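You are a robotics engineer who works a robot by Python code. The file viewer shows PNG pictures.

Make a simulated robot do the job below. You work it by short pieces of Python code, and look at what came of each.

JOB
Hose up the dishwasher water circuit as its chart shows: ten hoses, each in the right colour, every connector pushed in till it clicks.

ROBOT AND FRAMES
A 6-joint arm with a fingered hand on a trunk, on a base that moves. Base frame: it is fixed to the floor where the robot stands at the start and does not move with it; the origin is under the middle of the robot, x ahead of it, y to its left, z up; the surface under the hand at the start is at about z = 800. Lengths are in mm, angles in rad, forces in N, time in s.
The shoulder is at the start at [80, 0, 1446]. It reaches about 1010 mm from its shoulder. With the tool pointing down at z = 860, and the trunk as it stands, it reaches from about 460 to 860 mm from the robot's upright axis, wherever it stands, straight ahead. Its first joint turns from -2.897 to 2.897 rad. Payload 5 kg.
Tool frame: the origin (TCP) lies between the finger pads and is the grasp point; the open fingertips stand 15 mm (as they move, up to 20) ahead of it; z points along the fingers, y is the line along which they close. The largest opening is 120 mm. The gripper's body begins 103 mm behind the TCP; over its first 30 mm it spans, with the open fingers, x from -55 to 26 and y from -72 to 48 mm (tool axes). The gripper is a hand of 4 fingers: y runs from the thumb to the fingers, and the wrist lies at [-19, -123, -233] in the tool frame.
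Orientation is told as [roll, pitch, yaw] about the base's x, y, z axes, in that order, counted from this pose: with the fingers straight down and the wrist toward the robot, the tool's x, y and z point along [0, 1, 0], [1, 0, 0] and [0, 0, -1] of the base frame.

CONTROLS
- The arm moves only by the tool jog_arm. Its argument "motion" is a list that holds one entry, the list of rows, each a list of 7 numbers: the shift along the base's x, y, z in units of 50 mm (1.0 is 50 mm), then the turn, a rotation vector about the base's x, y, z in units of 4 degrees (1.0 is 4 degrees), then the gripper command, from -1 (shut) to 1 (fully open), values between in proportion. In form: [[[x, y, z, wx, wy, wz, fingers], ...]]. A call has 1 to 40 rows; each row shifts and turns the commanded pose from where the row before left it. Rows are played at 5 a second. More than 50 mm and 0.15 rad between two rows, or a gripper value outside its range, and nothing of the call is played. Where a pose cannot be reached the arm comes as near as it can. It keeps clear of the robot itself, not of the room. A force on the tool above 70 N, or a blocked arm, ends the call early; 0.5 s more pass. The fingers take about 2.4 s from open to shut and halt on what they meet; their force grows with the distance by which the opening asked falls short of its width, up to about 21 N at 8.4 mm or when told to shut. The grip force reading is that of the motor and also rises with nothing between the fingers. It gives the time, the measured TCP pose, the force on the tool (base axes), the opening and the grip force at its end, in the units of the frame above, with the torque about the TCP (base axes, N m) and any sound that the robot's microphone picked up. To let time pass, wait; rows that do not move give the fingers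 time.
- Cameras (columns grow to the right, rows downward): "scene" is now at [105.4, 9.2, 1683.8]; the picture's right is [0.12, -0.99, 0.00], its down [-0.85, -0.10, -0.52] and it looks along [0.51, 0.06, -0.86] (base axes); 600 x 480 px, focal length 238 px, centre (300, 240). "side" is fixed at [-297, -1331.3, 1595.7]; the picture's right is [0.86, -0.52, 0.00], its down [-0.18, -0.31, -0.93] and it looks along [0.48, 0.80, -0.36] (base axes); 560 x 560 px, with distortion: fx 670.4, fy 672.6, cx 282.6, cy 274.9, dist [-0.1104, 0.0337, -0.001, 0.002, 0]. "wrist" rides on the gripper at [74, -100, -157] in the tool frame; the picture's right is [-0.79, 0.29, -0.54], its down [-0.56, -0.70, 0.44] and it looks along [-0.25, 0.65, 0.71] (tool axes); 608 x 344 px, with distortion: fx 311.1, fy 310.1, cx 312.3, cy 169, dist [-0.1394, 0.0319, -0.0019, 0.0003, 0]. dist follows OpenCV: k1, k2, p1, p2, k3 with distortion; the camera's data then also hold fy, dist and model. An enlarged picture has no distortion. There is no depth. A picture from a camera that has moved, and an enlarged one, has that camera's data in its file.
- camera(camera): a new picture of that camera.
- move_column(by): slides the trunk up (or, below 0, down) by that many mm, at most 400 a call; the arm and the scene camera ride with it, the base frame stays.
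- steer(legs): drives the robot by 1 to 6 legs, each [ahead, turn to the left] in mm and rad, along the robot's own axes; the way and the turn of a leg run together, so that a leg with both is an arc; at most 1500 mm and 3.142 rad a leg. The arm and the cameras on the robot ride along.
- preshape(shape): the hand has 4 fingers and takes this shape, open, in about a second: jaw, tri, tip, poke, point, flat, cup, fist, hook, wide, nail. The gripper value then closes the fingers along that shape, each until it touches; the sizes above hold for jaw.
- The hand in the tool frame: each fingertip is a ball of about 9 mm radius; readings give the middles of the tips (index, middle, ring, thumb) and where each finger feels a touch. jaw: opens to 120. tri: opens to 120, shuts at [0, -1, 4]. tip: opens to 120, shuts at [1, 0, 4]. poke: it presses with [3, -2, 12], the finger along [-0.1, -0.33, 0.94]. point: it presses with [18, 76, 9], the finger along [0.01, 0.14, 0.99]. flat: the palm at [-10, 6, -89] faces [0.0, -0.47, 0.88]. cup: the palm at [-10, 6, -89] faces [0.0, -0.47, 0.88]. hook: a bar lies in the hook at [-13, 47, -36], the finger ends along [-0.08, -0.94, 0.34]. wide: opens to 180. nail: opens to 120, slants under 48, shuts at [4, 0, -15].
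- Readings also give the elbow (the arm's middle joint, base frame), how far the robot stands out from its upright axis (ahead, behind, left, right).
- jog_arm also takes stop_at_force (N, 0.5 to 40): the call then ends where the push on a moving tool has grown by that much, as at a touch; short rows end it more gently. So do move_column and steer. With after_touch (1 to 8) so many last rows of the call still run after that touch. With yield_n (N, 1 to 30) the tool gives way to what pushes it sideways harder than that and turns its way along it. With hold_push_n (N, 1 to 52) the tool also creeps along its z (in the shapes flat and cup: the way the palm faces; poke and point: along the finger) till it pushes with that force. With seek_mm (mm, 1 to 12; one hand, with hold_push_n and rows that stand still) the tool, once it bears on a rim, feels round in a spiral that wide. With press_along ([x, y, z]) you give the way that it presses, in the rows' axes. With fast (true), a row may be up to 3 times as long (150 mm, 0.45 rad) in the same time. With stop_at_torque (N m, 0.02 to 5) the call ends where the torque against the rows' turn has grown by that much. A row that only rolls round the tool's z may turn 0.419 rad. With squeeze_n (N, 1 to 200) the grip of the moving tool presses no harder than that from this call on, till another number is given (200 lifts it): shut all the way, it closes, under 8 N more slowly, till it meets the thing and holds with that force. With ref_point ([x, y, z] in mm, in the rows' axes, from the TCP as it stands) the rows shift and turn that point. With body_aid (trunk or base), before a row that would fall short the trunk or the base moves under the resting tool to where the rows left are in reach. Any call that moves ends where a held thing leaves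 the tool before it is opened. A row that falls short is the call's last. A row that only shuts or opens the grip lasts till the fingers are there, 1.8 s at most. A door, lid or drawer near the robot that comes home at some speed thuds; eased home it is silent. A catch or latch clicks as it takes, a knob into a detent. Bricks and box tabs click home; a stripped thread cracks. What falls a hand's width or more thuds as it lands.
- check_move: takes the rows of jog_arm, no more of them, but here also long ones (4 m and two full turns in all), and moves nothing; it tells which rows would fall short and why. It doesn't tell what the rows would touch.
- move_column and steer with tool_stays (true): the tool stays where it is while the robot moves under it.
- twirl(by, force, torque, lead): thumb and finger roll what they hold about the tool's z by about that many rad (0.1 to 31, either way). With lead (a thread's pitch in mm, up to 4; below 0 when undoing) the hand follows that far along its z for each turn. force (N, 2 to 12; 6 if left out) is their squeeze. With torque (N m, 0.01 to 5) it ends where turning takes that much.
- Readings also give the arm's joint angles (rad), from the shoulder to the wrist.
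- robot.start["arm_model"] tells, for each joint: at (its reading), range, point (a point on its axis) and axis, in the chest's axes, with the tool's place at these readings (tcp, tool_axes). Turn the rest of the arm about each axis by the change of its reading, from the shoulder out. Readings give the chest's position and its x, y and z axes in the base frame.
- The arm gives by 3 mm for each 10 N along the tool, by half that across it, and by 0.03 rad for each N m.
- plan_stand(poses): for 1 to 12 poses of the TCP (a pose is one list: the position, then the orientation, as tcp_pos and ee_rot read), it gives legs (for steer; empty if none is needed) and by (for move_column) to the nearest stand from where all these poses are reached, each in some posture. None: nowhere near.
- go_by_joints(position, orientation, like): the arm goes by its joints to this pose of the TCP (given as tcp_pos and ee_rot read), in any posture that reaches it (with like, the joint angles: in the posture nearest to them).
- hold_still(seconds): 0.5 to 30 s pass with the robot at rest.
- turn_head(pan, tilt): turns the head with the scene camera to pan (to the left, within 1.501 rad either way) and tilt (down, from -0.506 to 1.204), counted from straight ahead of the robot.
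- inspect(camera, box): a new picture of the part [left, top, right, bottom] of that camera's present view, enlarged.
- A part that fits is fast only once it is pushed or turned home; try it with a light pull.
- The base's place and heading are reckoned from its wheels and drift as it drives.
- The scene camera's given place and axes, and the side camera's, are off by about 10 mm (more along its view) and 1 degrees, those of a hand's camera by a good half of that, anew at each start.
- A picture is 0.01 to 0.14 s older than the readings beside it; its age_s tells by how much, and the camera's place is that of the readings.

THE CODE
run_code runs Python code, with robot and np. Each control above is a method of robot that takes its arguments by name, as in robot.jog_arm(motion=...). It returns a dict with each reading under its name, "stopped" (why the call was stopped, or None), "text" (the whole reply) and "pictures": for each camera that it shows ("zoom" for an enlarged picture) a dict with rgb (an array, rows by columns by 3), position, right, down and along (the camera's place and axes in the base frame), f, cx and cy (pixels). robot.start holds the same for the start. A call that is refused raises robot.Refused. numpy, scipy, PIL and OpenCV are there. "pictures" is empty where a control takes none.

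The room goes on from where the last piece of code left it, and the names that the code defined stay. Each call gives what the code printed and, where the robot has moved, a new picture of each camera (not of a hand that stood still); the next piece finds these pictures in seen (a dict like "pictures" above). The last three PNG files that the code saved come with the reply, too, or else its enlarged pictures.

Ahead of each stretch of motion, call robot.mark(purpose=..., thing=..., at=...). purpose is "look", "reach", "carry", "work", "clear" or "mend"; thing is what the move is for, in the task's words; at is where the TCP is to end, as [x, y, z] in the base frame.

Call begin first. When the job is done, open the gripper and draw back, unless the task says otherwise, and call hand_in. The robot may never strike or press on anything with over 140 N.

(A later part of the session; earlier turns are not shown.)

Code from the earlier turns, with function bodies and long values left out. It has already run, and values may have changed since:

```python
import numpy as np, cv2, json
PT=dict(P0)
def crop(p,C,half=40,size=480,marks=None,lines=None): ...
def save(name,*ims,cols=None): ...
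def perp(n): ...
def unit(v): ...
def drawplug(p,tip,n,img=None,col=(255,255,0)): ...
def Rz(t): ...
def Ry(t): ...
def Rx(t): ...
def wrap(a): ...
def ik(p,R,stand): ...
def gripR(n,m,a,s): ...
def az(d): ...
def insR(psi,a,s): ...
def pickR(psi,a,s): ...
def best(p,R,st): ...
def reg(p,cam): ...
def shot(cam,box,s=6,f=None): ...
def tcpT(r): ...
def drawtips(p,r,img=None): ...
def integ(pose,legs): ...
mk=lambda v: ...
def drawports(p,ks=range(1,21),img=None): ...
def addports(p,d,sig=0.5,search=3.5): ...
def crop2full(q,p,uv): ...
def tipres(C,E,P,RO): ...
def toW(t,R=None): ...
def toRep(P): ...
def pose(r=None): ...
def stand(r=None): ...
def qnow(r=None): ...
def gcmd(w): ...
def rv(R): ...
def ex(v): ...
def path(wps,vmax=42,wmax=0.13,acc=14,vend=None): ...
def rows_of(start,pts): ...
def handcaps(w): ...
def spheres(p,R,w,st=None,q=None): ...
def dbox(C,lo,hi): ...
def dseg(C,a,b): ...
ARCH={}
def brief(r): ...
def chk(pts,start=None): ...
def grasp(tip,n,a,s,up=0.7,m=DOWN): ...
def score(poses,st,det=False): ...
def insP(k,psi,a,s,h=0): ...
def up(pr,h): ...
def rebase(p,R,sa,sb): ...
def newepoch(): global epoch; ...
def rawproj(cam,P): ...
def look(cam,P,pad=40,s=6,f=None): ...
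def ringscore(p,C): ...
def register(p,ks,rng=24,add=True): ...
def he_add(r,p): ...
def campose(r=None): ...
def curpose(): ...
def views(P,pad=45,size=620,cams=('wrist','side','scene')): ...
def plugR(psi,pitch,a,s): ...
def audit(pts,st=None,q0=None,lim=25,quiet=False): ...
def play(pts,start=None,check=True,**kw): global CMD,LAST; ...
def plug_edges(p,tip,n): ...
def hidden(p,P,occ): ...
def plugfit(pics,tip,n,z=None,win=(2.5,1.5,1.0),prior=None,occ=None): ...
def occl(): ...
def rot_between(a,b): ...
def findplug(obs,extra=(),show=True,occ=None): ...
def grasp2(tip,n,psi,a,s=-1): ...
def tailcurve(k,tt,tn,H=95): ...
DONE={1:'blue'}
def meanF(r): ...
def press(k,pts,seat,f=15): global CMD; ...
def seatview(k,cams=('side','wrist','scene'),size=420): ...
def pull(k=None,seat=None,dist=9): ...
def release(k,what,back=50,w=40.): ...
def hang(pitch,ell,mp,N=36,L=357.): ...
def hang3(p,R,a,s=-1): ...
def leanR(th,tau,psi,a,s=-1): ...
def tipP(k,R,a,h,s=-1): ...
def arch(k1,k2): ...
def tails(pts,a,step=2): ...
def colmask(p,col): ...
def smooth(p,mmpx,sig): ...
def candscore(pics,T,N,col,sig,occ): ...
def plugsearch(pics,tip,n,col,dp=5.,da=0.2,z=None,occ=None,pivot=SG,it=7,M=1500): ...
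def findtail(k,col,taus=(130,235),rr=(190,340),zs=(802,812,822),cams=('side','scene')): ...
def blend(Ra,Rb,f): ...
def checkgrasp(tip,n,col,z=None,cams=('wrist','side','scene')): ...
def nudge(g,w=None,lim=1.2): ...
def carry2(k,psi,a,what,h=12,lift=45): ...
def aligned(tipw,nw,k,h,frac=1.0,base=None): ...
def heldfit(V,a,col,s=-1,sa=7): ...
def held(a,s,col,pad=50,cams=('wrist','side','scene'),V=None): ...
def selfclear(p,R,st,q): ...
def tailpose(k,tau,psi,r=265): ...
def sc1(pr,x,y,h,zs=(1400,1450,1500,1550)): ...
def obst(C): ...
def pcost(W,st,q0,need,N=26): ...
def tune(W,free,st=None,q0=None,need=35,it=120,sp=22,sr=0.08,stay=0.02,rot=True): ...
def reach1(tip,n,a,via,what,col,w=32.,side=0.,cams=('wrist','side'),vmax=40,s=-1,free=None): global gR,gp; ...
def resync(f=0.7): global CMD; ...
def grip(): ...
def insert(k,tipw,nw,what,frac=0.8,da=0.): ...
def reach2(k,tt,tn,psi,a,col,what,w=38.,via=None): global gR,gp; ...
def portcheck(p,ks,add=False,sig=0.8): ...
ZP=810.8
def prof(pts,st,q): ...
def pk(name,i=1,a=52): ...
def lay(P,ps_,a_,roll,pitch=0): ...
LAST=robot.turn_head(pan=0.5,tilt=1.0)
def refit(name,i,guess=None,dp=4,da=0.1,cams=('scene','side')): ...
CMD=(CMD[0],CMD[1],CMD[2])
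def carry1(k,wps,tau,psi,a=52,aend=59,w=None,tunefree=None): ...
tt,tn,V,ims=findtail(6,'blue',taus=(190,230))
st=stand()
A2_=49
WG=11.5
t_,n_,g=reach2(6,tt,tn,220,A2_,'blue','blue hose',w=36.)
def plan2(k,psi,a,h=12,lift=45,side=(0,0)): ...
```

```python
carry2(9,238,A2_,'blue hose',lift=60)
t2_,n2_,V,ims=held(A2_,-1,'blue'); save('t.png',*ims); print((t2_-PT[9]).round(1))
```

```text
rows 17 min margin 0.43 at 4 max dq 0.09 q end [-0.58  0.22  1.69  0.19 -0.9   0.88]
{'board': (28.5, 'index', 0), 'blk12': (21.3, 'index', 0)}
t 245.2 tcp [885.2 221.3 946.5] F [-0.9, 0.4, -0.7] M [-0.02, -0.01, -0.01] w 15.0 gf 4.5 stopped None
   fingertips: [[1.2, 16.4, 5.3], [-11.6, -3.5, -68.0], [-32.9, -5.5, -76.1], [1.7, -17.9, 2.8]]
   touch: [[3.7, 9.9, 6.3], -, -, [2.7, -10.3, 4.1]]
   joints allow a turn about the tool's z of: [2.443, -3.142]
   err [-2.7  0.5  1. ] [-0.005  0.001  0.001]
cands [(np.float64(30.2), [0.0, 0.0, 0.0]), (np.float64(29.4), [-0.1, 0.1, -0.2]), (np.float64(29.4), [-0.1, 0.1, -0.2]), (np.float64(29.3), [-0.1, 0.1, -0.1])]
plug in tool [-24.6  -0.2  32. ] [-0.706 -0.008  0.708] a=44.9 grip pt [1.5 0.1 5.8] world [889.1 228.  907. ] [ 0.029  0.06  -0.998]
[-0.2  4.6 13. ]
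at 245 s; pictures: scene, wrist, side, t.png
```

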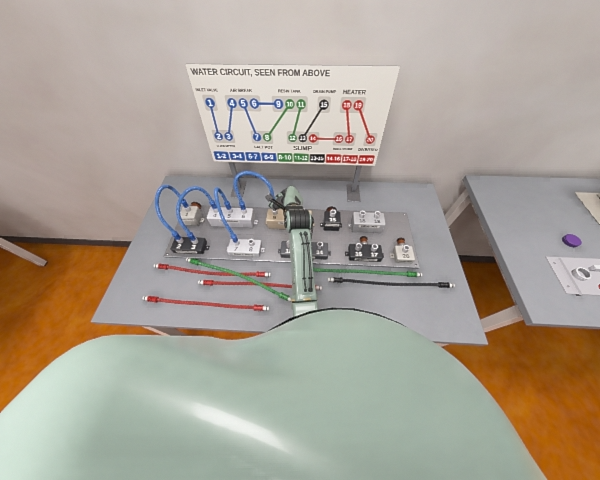

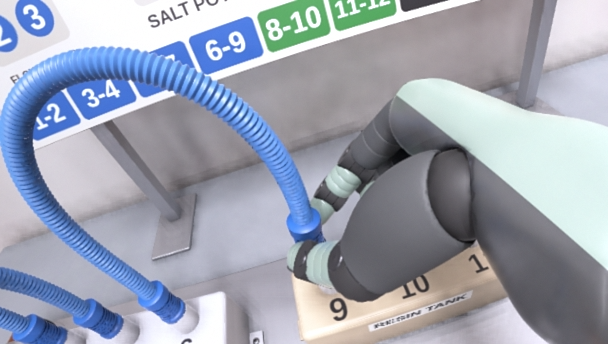

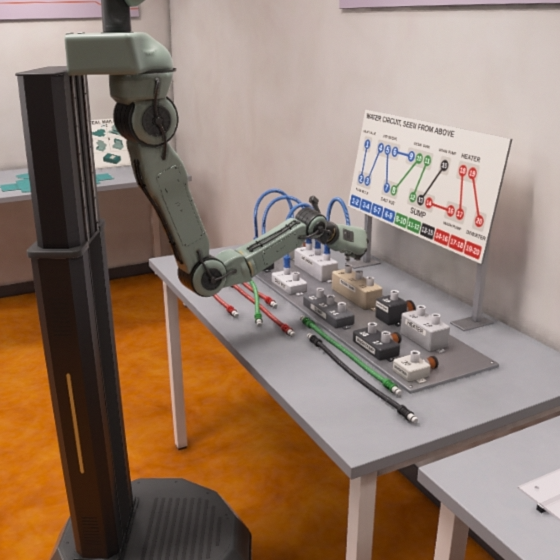

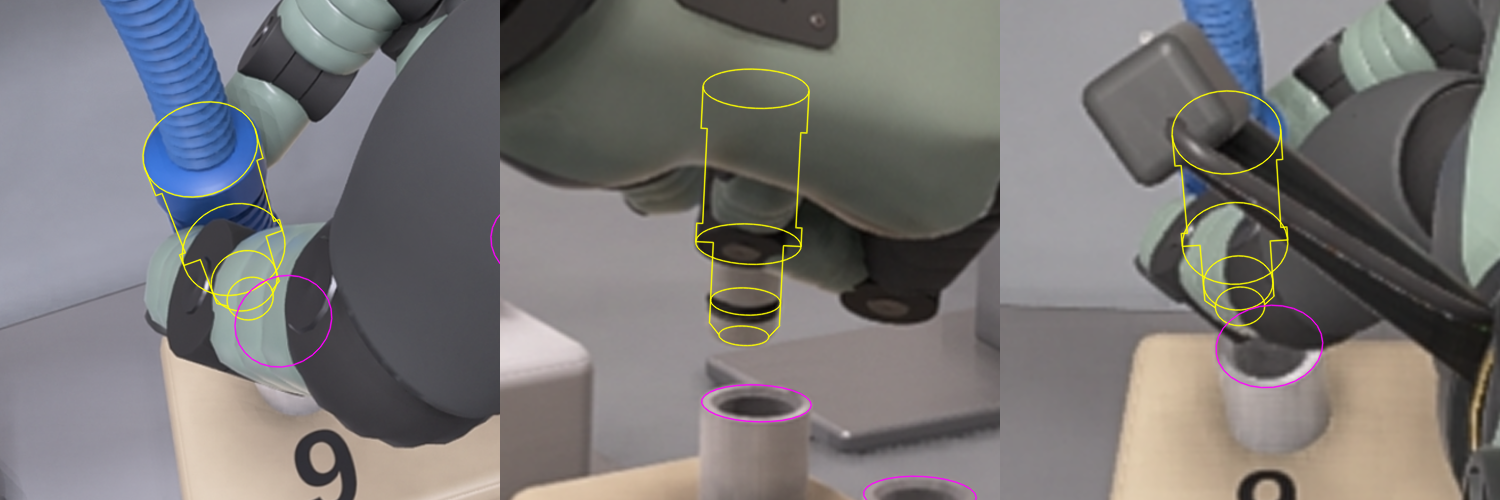

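```python
def big(t2_,n2_,V,idx=(0,1),half=28):
    qs=[crop(V[i],t2_-n2_*(40 if V[i]['cam']!='side' else 12),half,640) for i in idx]
    save('t.png',*[q['rgb'] for q in qs],*[drawports(q,img=drawplug(q,t2_,n2_)) for q in qs],cols=len(qs))
big(t2_,n2_,V)
```

```text
at 245 s; pictures: t.png
```

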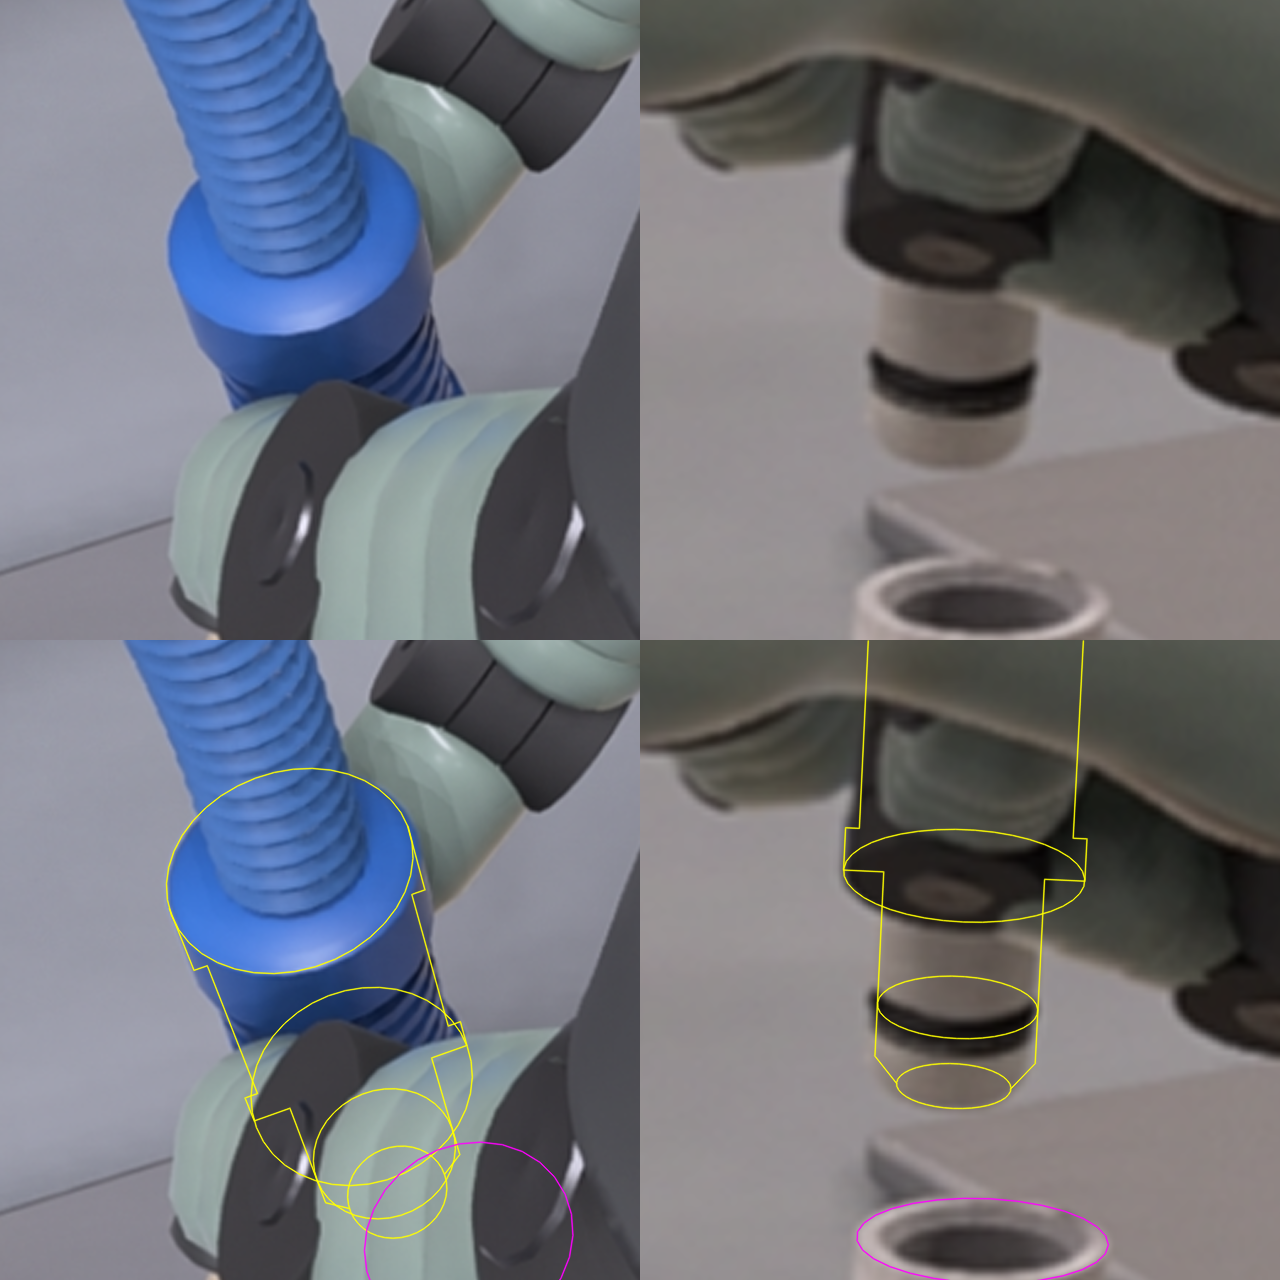

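```python
CMD=(CMD[0],CMD[1],8.4)
ok=insert(9,t2_,n2_,'blue hose',frac=0.8); print(ok)
```

```text
rows 8 min margin 0.88 at 0 max dq 0.05 q end [-0.59  0.21  1.61  0.15 -0.85  0.86]
{'ports': (3.0, 'thumb', 7)}
t 247.2 tcp [887.6 218.3 925.7] F [-0.7, -0.5, 2.4] M [0.03, 0.02, 0.02] w 16.0 gf 14.9 stopped None
   fingertips: [[1.2, 16.4, 5.3], [-11.3, -3.6, -69.5], [-33.0, -4.8, -76.4], [1.4, -16.6, 3.0]]
   touch: [[2.9, 10.7, 4.7], -, -, [2.1, -9.6, 4.1]]
   joints allow a turn about the tool's z of: [2.618, -2.793]
   err [1.  0.1 2.1] [0.002 0.001 0.002]
t 250.4 tcp [887.  218.3 911.6] F [-0.5, 2.9, 3.1] M [0.02, 0.0, 0.0] w 16.1 gf 21.1 stopped stopped in row 14: the force on the tool changed by as much as was asked; the commanded pose now lies on the row's line, as far along as the tool got
   fingertips: [[1.6, 15.1, 3.8], [-10.9, -2.0, -69.8], [-33.0, -4.8, -76.4], [1.2, -16.8, 3.7]]
   touch: [[3.4, 9.3, 5.0], -, -, [1.9, -10.3, 3.8]]
   joints allow a turn about the tool's z of: [2.618, -2.443]
   heard: snap
   stopped in row 14: the force on the tool changed by as much as was asked; the commanded pose now lies on the row's line, as far along as the tool got
t 252.2 tcp [886.1 218.9 914.5] F [0.5, -0.8, -3.6] M [-0.02, 0.04, 0.0] w 15.1 gf 21.0 stopped stopped in row 7: the force on the tool changed by as much as was asked; the commanded pose now lies on the row's line, as far along as the tool got
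   fingertips: [[2.2, 14.8, 4.9], [-10.9, -2.0, -69.8], [-33.4, -5.2, -78.2], [-0.3, -17.4, 3.3]]
   touch: [[2.4, 9.7, 4.7], -, -, [1.0, -10.3, 3.9]]
   joints allow a turn about the tool's z of: [2.618, -2.443]
   stopped in row 7: the force on the tool changed by as much as was asked; the commanded pose now lies on the row's line, as far along as the tool got
pull holds rise 2.5
True
at 252 s; pictures: scene, wrist, side
```

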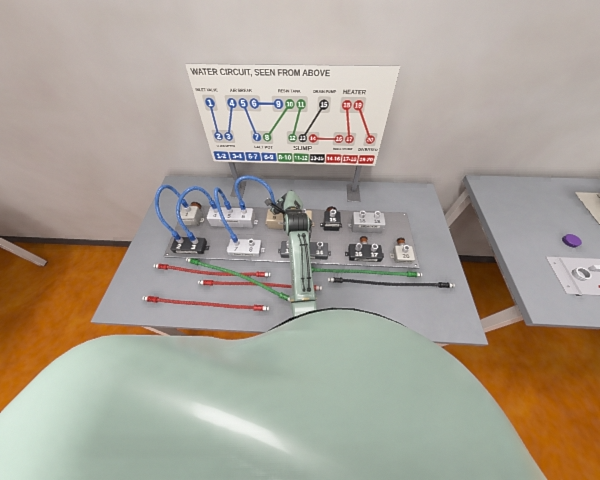

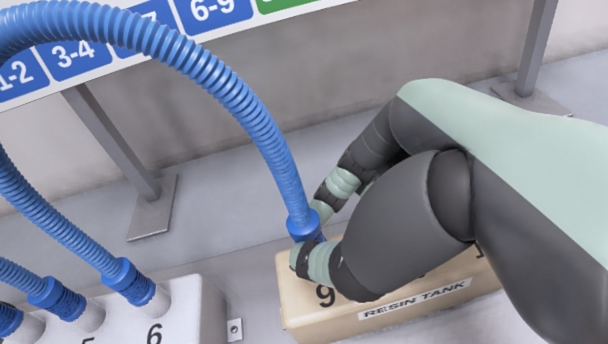

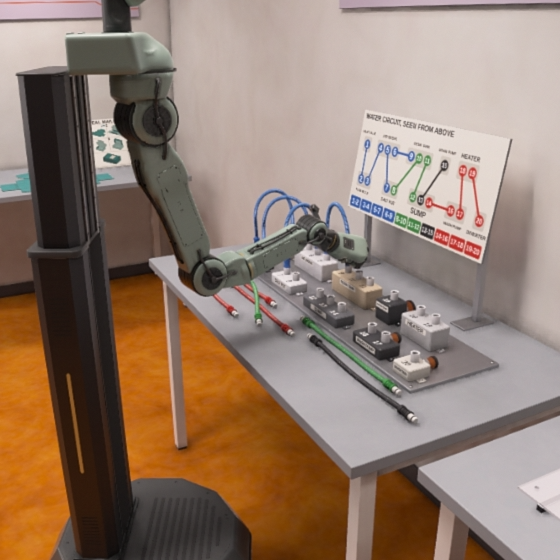

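```python
DONE[9]='blue'; w1=release(9,'blue hose'); ARCH['6-9']=arch(6,9); SG=36
t0=np.array([527,152,ZP]); n0=az(243)
V=views(t0-n0*28,pad=70,cams=('scene','side')); tg,ng=plugsearch(V,t0,n0,'green',7,0.15,z=None,occ=occl())
print(tg.round(1),ng.round(3),np.degrees(np.arctan2(ng[1],ng[0]))%360)
save('t.png',*[drawplug(crop(v,tg-ng*27,70,600),tg,ng) for v in V])
st=stand()
for z in (1400,1440,1480,1520,1560):
    s_=(st[0],st[1],st[2],z)
    print(z,[round(score([grasp(tg,ng,a_,-1,up=1.5)],s_),2) for a_ in (52,58)],'i10',round(score([insP(10,265,55,-1)],s_),2),'t10',round(score([tailpose(10,165,230)],s_),2),'i8',round(score([insP(8,235,49,-1)],s_),2))
```

```text
t 254.3 tcp [885.9 219.4 915.1] F [-0.3, -0.8, -0.3] M [-0.02, -0.03, 0.03] w 39.8 gf 0.1 stopped None
   mean force: [-0.43, -0.43, -1.16]
   fingertips: [[0.0, 28.9, 4.8], [-10.7, -4.2, -59.2], [-33.3, -8.2, -65.4], [0.7, -30.8, 3.4]]
   joints allow a turn about the tool's z of: [2.618, -2.618]
   err [-0.2  0.   0.3] [0.001 0.001 0.   ]
[532.5 150.7 808.9] [-0.416 -0.905 -0.092] 245.31881823646313
1400 [np.float64(0.13), np.float64(0.19)] i10 0.6 t10 0.1 i8 0.6
1440 [np.float64(0.21), np.float64(0.27)] i10 0.6 t10 0.08 i8 0.57
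1480 [np.float64(0.29), np.float64(0.35)] i10 0.6 t10 0.09 i8 0.46
1520 [np.float64(0.37), np.float64(0.44)] i10 0.38 t10 0.14 i8 0.35
1560 [np.float64(0.46), np.float64(0.52)] i10 -1.0 t10 0.22 i8 0.24
at 254 s; pictures: scene, wrist, side, t.png
```

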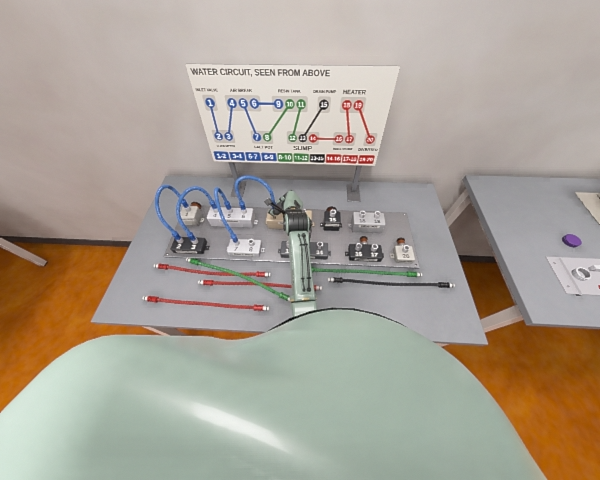

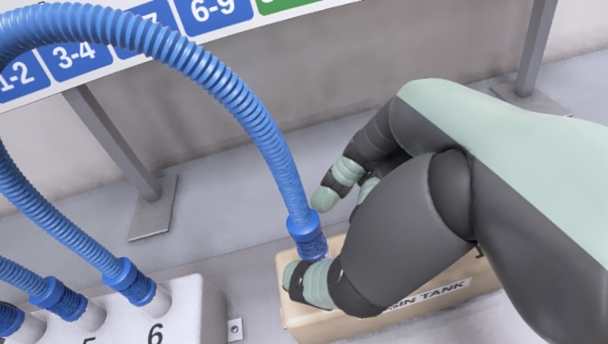

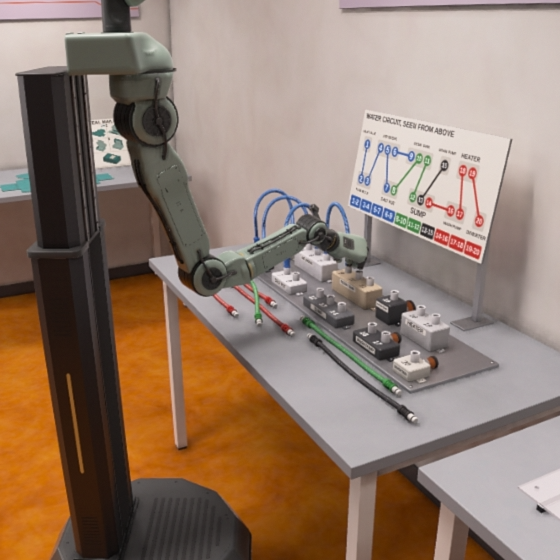

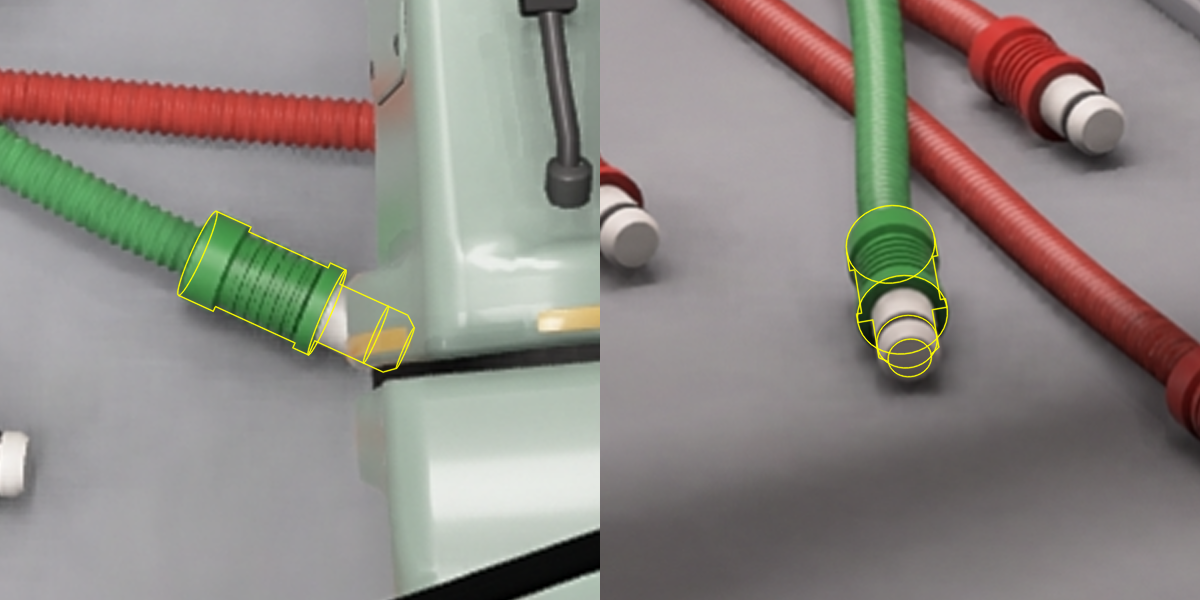

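```python
def sim1(start,k,wps,tau,psi,st_,a=52,aend=54,q0=None,show=True):
    hR=leanR(84,tau,psi,aend); hp=tipP(k,hR,aend,14)
    W=[start]+[(np.array(p,float),leanR(pt,t,ps_,a+(aend-a)*min(1,pt/75)),8.4) for p,pt,t,ps_ in wps]+[(hp,hR,8.4)]
    pts=path(W,vmax=26,wmax=.09,vend=4); q0=best(start[0],start[1],st_)[1] if q0 is None else q0
    audit(pts,st=st_,q0=q0,lim=50)
    if show: tails(pts,aend,3)
    return pts
gp,gR=grasp(tg,ng,52,-1,up=1.0)
wpsG=[((552,185,855),22,66,247),((575,175,945),55,72,252),((630,130,1010),70,95,258),((730,105,1028),74,130,262),((830,135,1015),79,157,264)]
for z in (1460,1480,1500):
    s_=np.array([st[0],st[1],st[2],z]); pts=sim1((gp,gR,8.4),10,wpsG,165,265,s_,show=(z==1480))
    print([ (float(x[0])) for x in prof(pts,s_,best(gp,gR,s_)[1])[::3]])
    print([(ps_,round(score([tailpose(10,165,ps_,r=280)],s_),2)) for ps_ in (230,245,260,275)])
```

```text
rows 30 min margin 0.19 at 12 max dq 0.18 q end [-0.28  0.36  1.23  1.04 -1.01 -0.19]
{'table': (6.9, 'thumb', 0), 'ports': (39.6, 'thumb', 29), '6-9': (46.0, 'index', 29), 'column': (-0.2, 'upper', 11)}
[0.26, 0.37, 0.38, 0.24, 0.19, 0.32, 0.54, 0.8, 0.91, 0.92]
[(230, np.float64(-0.02)), (245, np.float64(0.07)), (260, np.float64(0.42)), (275, np.float64(0.6))]
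rows 30 min margin 0.24 at 12 max dq 0.18 q end [-0.28  0.36  1.16  1.08 -0.98 -0.26]
{'table': (6.9, 'thumb', 0), 'ports': (39.6, 'thumb', 29), '6-9': (46.0, 'index', 29), 'column': (-5.2, 'upper', 11)}
0 [549. 185. 820.] tail [630. 362. 482.] board 102
3 [552. 185. 852.] tail [640. 382. 540.] board 85
6 [558. 183. 888.] tail [648. 399. 607.] board 70
9 [569. 178. 928.] tail [654. 411. 680.] board 56
12 [595. 157. 979.] tail [642. 411. 763.] board 60
15 [ 649.  122. 1016.] tail [592. 379. 822.] board 107
18 [ 722.  105. 1028.] tail [563. 315. 839.] board 133
21 [ 795.  121. 1023.] tail [574. 263. 842.] board 119
24 [855. 146. 995.] tail [605. 231. 825.] 6-9 75
27 [876. 158. 956.] tail [622. 229. 793.] blk12 51
29 [881. 161. 946.] tail [626. 233. 784.] board 44
[0.3, 0.41, 0.43, 0.29, 0.24, 0.36, 0.59, 0.85, 0.94, 0.86]
[(230, np.float64(-0.01)), (245, np.float64(0.09)), (260, np.float64(0.45)), (275, np.float64(0.6))]
rows 30 min margin 0.29 at 12 max dq 0.19 q end [-0.28  0.38  1.08  1.12 -0.95 -0.33]
{'table': (6.9, 'thumb', 0), 'ports': (39.6, 'thumb', 29), '6-9': (46.0, 'index', 29), 'column': (-8.8, 'upper', 11)}
[0.34, 0.46, 0.48, 0.35, 0.29, 0.41, 0.64, 0.88, 0.97, 0.79]
[(230, np.float64(0.01)), (245, np.float64(0.12)), (260, np.float64(0.49)), (275, np.float64(0.6))]
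at 254 s; pictures: none, as the robot has not moved
```

```python
wpsG=[((558,185,855),18,67,249),((625,175,930),45,75,261),((682,130,1002),67,96,269),((750,105,1028),74,130,268),((835,135,1015),79,157,265)]
s_=np.array([st[0],st[1],st[2],1470]); pts=sim1((gp,gR,8.4),10,wpsG,165,265,s_)
print([ (float(x[0])) for x in prof(pts,s_,best(gp,gR,s_)[1])[::3]])
c,R,_=CMD; w1=(c-R[:,2]*42+[0,0,0],R,36.); w1u=(w1[0]+[0,0,70],R,36.)
W=[w1u,(np.array([690,170,960.]),blend(R,gR,.55),30.),(gp+[0,0,45]-ng*4,gR,27.),(gp,gR,27.)]
q1_=best(w1u[0],R,s_)[1]
W=tune(W,[1],st=s_,q0=q1_,it=80); audit(path(W,vmax=38,vend=3.5),st=s_,q0=q1_,lim=60)
```

```text
rows 27 min margin 0.28 at 0 max dq 0.15 q end [-0.28  0.36  1.2   1.06 -0.99 -0.22]
{'table': (8.6, 'thumb', 0), 'ports': (39.6, 'thumb', 26), '6-9': (46.0, 'index', 26)}
0 [549. 185. 822.] tail [630. 363. 483.] board 101
3 [562. 185. 863.] tail [644. 384. 551.] board 77
6 [596. 181. 901.] tail [670. 402. 619.] board 43
9 [634. 171. 942.] tail [690. 412. 691.] board 16
12 [664. 143. 986.] tail [674. 400. 767.] board 26
15 [ 719.  112. 1022.] tail [607. 349. 829.] board 90
18 [ 794.  116. 1024.] tail [581. 272. 843.] board 113
21 [856. 145. 998.] tail [607. 233. 828.] 6-9 76
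24 [877. 158. 957.] tail [622. 229. 793.] blk12 51
26 [881. 161. 946.] tail [626. 233. 784.] board 44
[0.28, 0.39, 0.43, 0.38, 0.41, 0.59, 0.77, 0.92, 0.89]
tune 11 -> 11 [[0.0, 0.0, 0.0]]
rows 19 min margin 0.16 at 12 max dq 0.11 q end [-1.27 -0.07  1.65 -0.82 -1.74  0.9 ]
{'table': (3.4, 'thumb', 18), '6-9': (36.0, 'index', 0)}
at 254 s; pictures: none, as the robot has not moved
```

```python
def trunk(dz):
    global LAST,CMD
    z0=LAST['chest position'][2]; LAST=robot.move_column(by=dz); d=LAST['chest position'][2]-z0
    CMD=(CMD[0]+[0,0,d],CMD[1],CMD[2]); print('trunk',LAST['chest position'][2],LAST['stopped'],(curpose()[0]-CMD[0]).round(1))
play(path([CMD,w1],vmax=25)); 
robot.mark(purpose='reach',thing='green hose',at=toRep(gp).round().tolist())
trunk(70); resync()
gp,gR=grasp(tg,ng,52,-1,up=1.0); gp=gp+gR[:,1]*(0.7-1.0)
W=[CMD,(np.array([690,170,955.]),blend(CMD[1],gR,.55),30.),(gp+[0,0,42]-ng*4,gR,27.),(gp,gR,27.)]
pts=path(W,vmax=38,vend=3.); audit(pts,lim=50); play(pts); resync()
t_,n_,g=checkgrasp(tg,ng,'green',cams=('wrist','side'))
```

```text
t 255.6 tcp [870.7 192.  945.1] F [0.2, -0.7, 0.7] M [-0.03, -0.01, 0.0] w 37.1 gf 2.4 stopped None
   fingertips: [[1.2, 26.0, 4.1], [-10.7, -5.3, -56.4], [-32.1, -7.8, -65.0], [0.0, -25.9, 2.9]]
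   joints allow a turn about the tool's z of: [2.443, -3.316]
   err [ 1.  -1.5  0.7] [ 0.001  0.002 -0.   ]
trunk 1471.1 None [ 1.5 -1.   0.2]
rows 20 min margin 0.17 at 13 max dq 0.11 q end [-1.27 -0.07  1.65 -0.82 -1.74  0.9 ]
{'table': (3.4, 'thumb', 19), '6-9': (36.0, 'thumb', 0)}
t 261.5 tcp [547.8 184.9 817.5] F [-0.7, -0.8, 0.4] M [0.01, 0.01, -0.02] w 26.1 gf 0.1 stopped None
   fingertips: [[0.6, 23.3, 5.1], [-11.5, -5.2, -55.1], [-33.7, -8.5, -64.7], [0.1, -23.9, 4.4]]
   joints allow a turn about the tool's z of: [0.524, -2.269]
   err [0.3 0.2 0.3] [0.003 0.    0.002]
moved [ 0.2  0.5 -0. ] [ 0.   -0.    0.01] grip point in tool [1.3 0.  5.4]
at 261 s; pictures: scene, wrist, side, t.png
```

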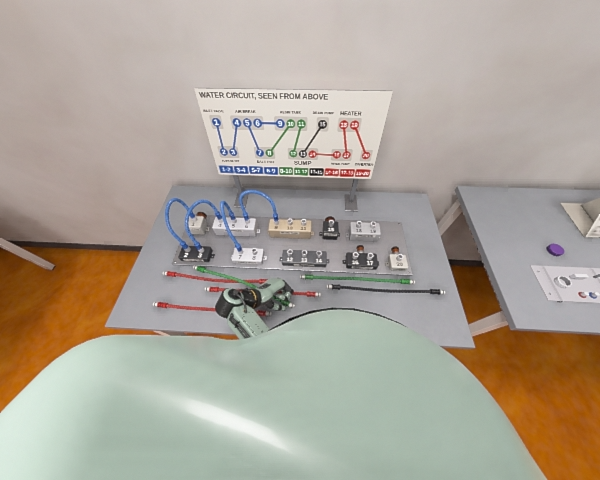

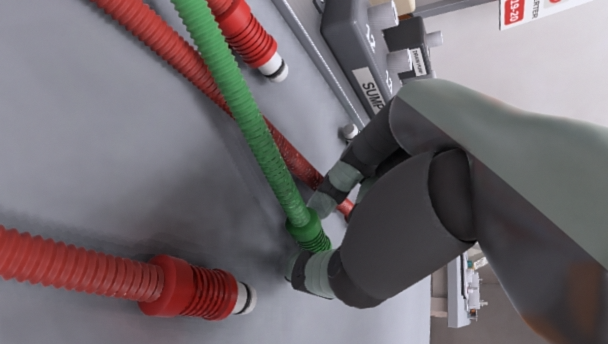

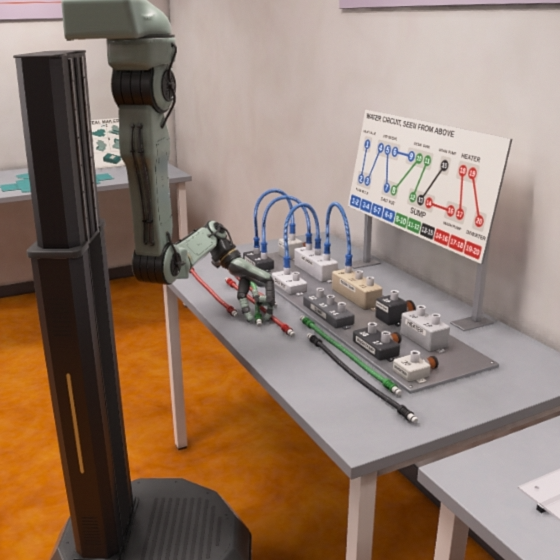

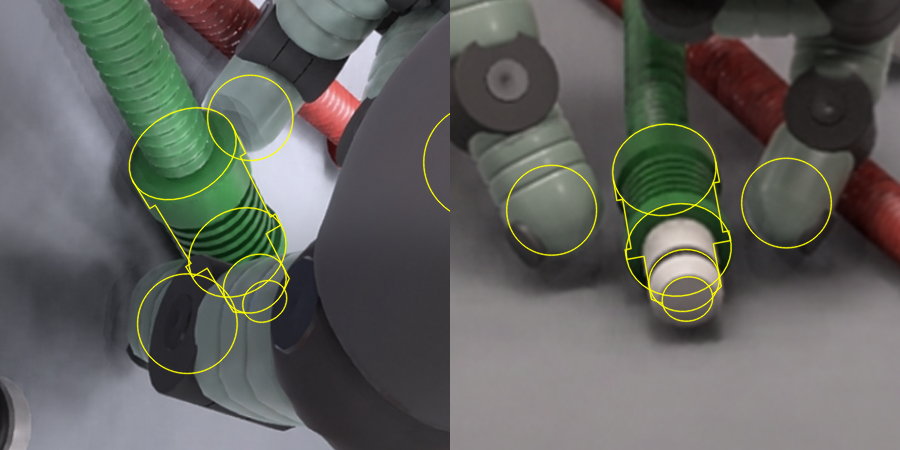

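```python
WG=11.5
play([(CMD[0]+[0,0,-1.3]+CMD[1][:,1]*0.5,CMD[1],WG)],check=False); ft=np.array(LAST['fingertips']); print('shear',(ft[0]-ft[3]).round(1))
```

```text
t 262.2 tcp [548.9 186.3 815.6] F [0.1, -1.2, 3.4] M [-0.07, -0.07, -0.02] w 14.7 gf 8.8 stopped None
   fingertips: [[0.6, 17.3, 5.6], [-10.6, -4.5, -54.6], [-32.9, -8.0, -65.9], [0.1, -18.1, 4.1]]
   touch: [[3.2, 16.4, 11.5], -, -, [0.5, -9.6, 3.8]]
   joints allow a turn about the tool's z of: [0.524, -2.269]
   err [0.6 0.5 0.3] [-0.    -0.004  0.   ]
shear [ 0.5 35.4  1.5]
at 262 s; pictures: scene, wrist, side
```

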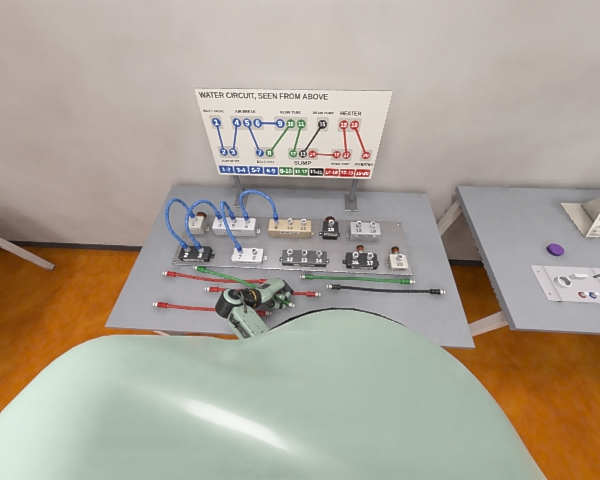

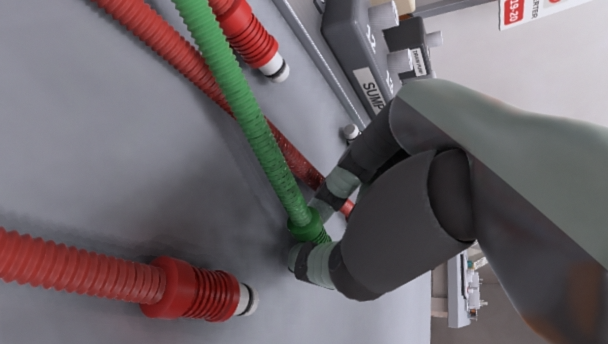

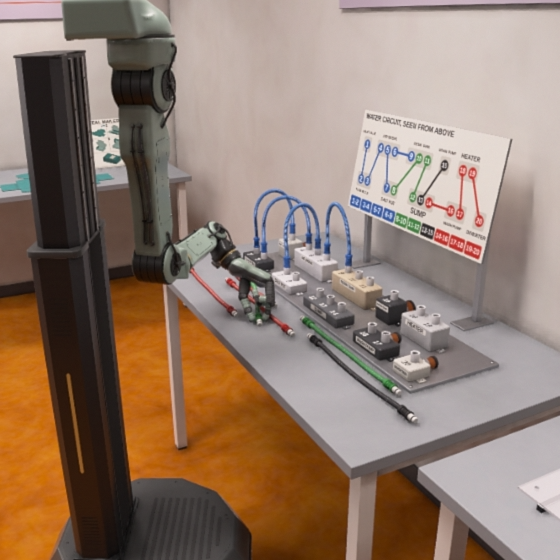

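```python
WG=8.4
wpsG=[((558,185,855),18,67,249),((625,175,930),45,75,261),((682,130,1002),67,96,267),((750,105,1028),74,130,262),((835,135,1015),79,157,254)]
pts=carry1(10,wpsG,166,248,aend=54)
robot.mark(purpose='carry',thing='green hose connector to port 10',at=toRep(pts[-1][0]).round().tolist())
play(pts+[pts[-1]]); resync()
t2_,n2_,V,ims=held(55,-1,'green'); save('t.png',*ims); print((t2_-PT[10]).round(1))
```

```text
rows 27 min margin 0.28 at 0 max dq 0.15 q end [-0.36  0.2   1.4   0.87 -0.71  0.11]
{'table': (7.7, 'thumb', 0), 'ports': (39.6, 'thumb', 26), '6-9': (42.0, 'thumb', 26)}
0 [549. 185. 821.] tail [630. 363. 483.] board 101
3 [562. 185. 863.] tail [644. 384. 552.] board 77
6 [596. 181. 901.] tail [670. 402. 619.] board 43
9 [634. 171. 942.] tail [690. 412. 691.] board 16
12 [665. 142. 986.] tail [676. 400. 769.] board 25
15 [ 719.  112. 1022.] tail [609. 350. 828.] board 89
18 [ 794.  116. 1024.] tail [580. 269. 843.] board 114
21 [856. 145. 998.] tail [609. 237. 828.] 6-9 75
24 [876. 159. 957.] tail [623. 230. 794.] blk12 51
26 [880. 161. 946.] tail [625. 228. 784.] blk12 44
t 268.2 tcp [879.9 161.4 946.6] F [0.0, -0.2, -0.2] M [-0.02, -0.03, 0.01] w 14.8 gf 6.8 stopped None
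   fingertips: [[1.8, 15.6, 5.3], [-10.6, -3.4, -69.7], [-33.1, -4.7, -78.4], [1.6, -17.3, 2.8]]
   touch: [[1.5, 10.3, 5.0], -, -, [0.6, -10.3, 2.9]]
   joints allow a turn about the tool's z of: [2.618, -1.222]
   err [ 0.6 -0.   0.9] [-0.001 -0.002  0.001]
cands [(np.float64(45.7), [0.0, 0.0, 0.0]), (np.float64(45.6), [0.1, 0.0, -0.0]), (np.float64(45.0), [-2.3, 0.2, 0.3]), (np.float64(43.2), [-0.3, 2.4, 0.0])]
plug in tool [-31.2   1.1  21.7] [-0.871  0.021  0.491] a=60.6 grip pt [0.2 0.3 4. ] world [884.8 159.3 909.2] [ 0.079 -0.14  -0.987]
[ 0.1 -4.2 15.3]
at 268 s; pictures: scene, wrist, side, t.png
```

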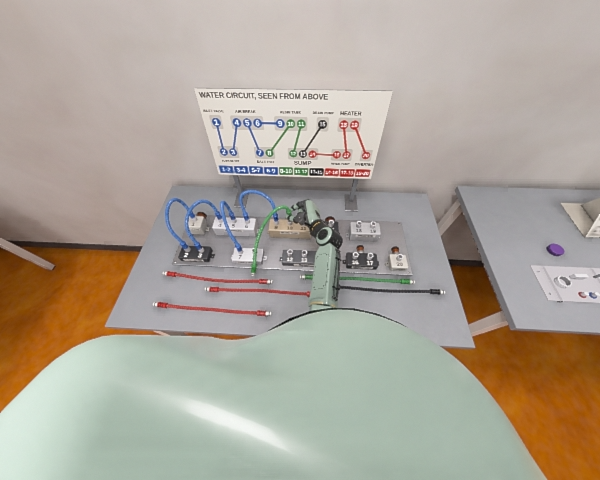

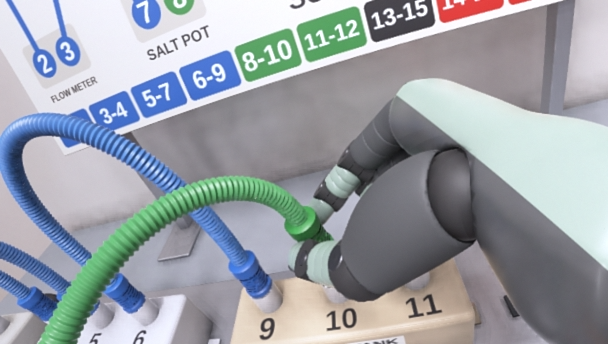

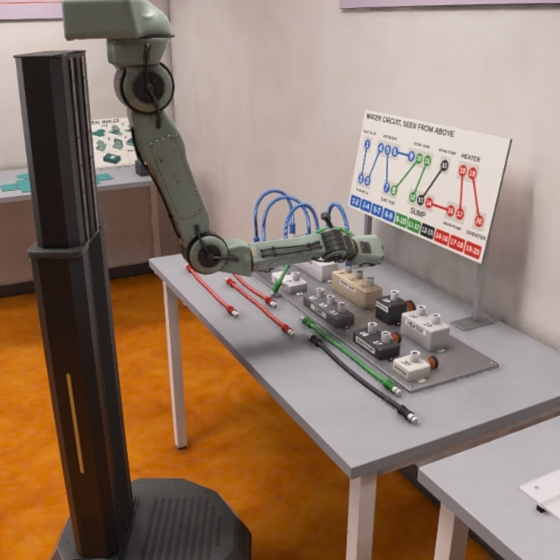

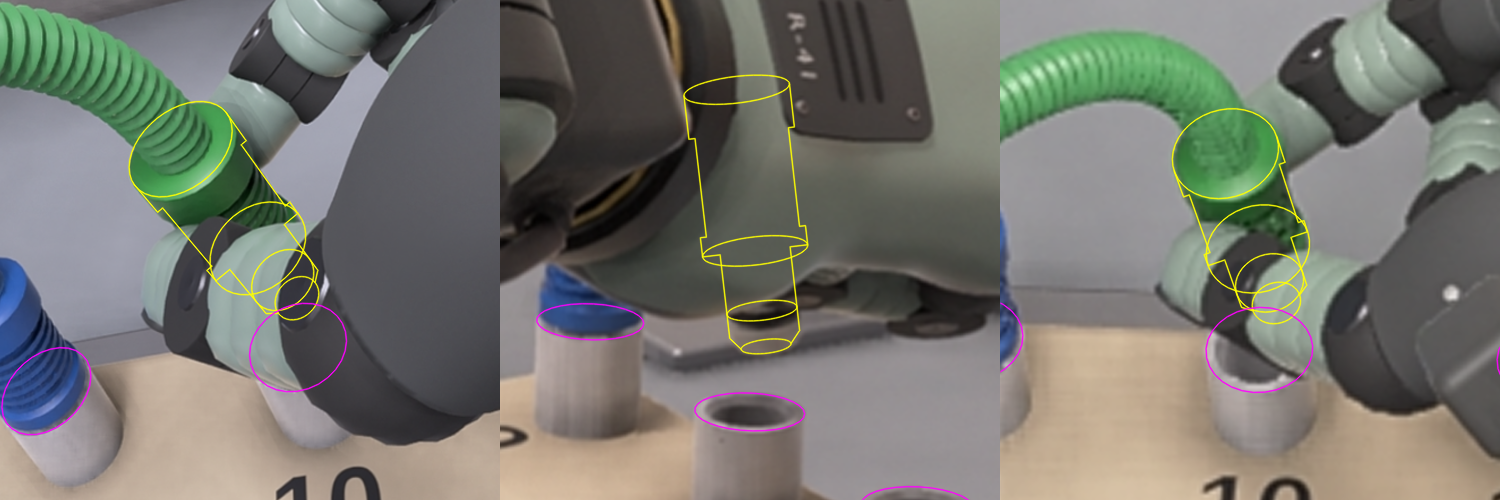

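```python
ok=insert(10,t2_,n2_,'green hose',frac=0.7,da=6); print(ok)
```

```text
rows 9 min margin 0.92 at 8 max dq 0.11 q end [-0.37  0.24  1.28  0.83 -0.71  0.14]
{'ports': (0.4, 'curl', 8)}
t 270.3 tcp [881.9 161.6 925.7] F [0.7, -0.7, 2.4] M [-0.04, -0.04, -0.01] w 15.5 gf 11.3 stopped None
   fingertips: [[1.8, 15.6, 5.3], [-10.6, -3.4, -69.7], [-33.1, -4.7, -78.4], [1.6, -17.3, 2.8]]
   touch: [[1.9, 9.7, 4.9], -, -, [2.3, -10.1, 3.5]]
   joints allow a turn about the tool's z of: [2.269, -1.047]
   err [0.1 0.4 2.1] [ 0.002 -0.002  0.001]
t 273.6 tcp [882.4 160.6 911.4] F [-0.2, -1.4, 2.7] M [0.03, -0.01, -0.04] w 14.5 gf 21.0 stopped stopped in row 13: the force on the tool changed by as much as was asked; the commanded pose now lies on the row's line, as far along as the tool got
   fingertips: [[1.7, 15.7, 5.1], [-10.6, -3.4, -69.7], [-33.1, -4.7, -78.4], [2.9, -15.9, 2.5]]
   touch: [[1.6, 10.3, 5.7], -, -, [2.0, -9.3, 3.2]]
   joints allow a turn about the tool's z of: [2.269, -1.047]
   heard: snap
   stopped in row 13: the force on the tool changed by as much as was asked; the commanded pose now lies on the row's line, as far along as the tool got
t 275.1 tcp [881.5 161.7 910.1] F [-1.2, -1.6, -5.0] M [-0.01, 0.08, 0.01] w 14.2 gf 21.3 stopped stopped in row 5: the force on the tool changed by as much as was asked; the commanded pose now lies on the row's line, as far along as the tool got
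   fingertips: [[5.1, 14.5, 4.9], [-10.6, -3.4, -69.7], [-33.1, -4.7, -78.4], [2.9, -15.9, 2.5]]
   touch: [[4.7, 10.0, 4.6], -, -, [3.0, -9.7, 3.3]]
   joints allow a turn about the tool's z of: [2.269, -1.047]
   stopped in row 5: the force on the tool changed by as much as was asked; the commanded pose now lies on the row's line, as far along as the tool got
pull holds rise -0.5
True
at 275 s; pictures: scene, wrist, side
```

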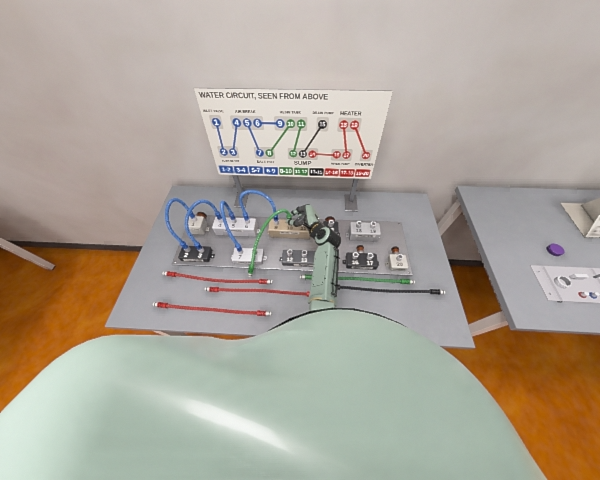

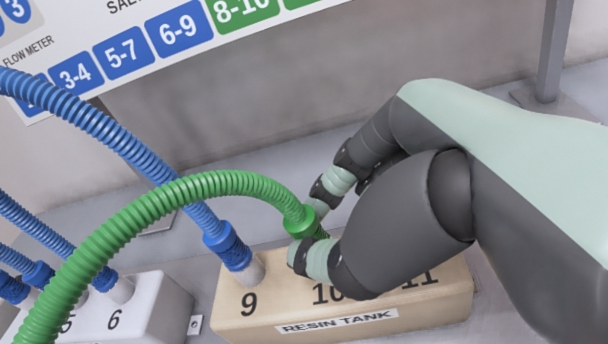

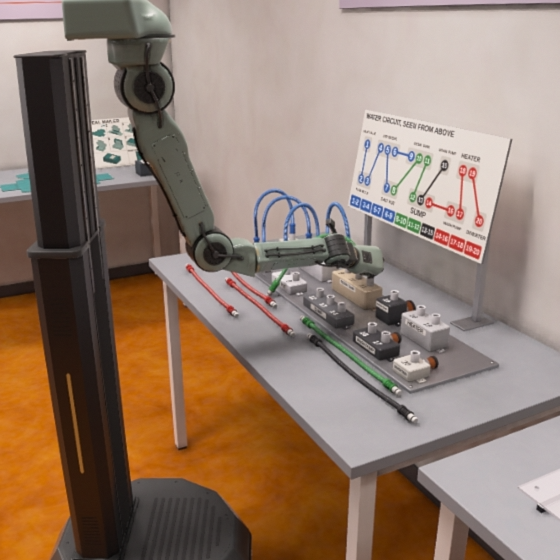

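```python
DONE[10]='green'; release(10,'green hose')
tt,tn,V,ims=findtail(10,'green',taus=(130,175)); save('t.png',*ims)
st=stand(); SG=37; A2_=49
def tailopts(tt,tn,pss=(215,230,245,260,275),a=49):
    for ps_ in pss:
        p_,R_=grasp2(tt,tn,ps_,a); q=best(p_,R_,st)[1]
        if q is None: print(ps_,'no'); continue
        C,r,nm=spheres(p_,R_,36,st,q); o=obst(C)
        print(ps_,round(score([(p_,R_)],st),2),{k:(round(float((d-r).min())),nm[(d-r).argmin()]) for k,d in o.items() if (d-r).min()<35})
tailopts(tt,tn)
```

```text
t 277.3 tcp [881.6 160.9 912.3] F [0.8, -0.4, 0.8] M [0.0, -0.03, 0.02] w 38.6 gf 0.0 stopped None
   mean force: [-0.4, -0.34, -1.14]
   fingertips: [[-0.5, 28.8, 5.7], [-11.9, -4.3, -55.8], [-33.4, -8.2, -66.5], [0.6, -29.9, 2.7]]
   joints allow a turn about the tool's z of: [2.269, -1.047]
   err [0.6 0.  1.9] [ 0.001 -0.001  0.002]
scores [70, 40, 37] tip [667.3 336.4 803.2] az 149 pitch 57 tau 142 r 278
215 0.6 {'table': (11, 'index'), 'board': (5, 'index'), 'blk7': (5, 'index')}
230 0.6 {'table': (10, 'index'), 'board': (3, 'index'), 'blk7': (-5, 'index'), 'blk12': (27, 'curl'), 'ports': (34, 'index')}
245 0.6 {'table': (2, 'curl'), 'board': (-3, 'curl'), 'blk7': (-14, 'index'), 'blk12': (7, 'palm'), 'ports': (25, 'index')}
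260 0.6 {'table': (-5, 'curl'), 'board': (-12, 'curl'), 'blk7': (-20, 'index'), 'blk12': (-10, 'palm'), 'ports': (15, 'index')}
275 0.6 {'table': (-10, 'curl'), 'board': (-12, 'curl'), 'blk7': (-25, 'index'), 'blk12': (-17, 'palm'), 'ports': (4, 'index')}
at 277 s; pictures: scene, wrist, side, t.png
```

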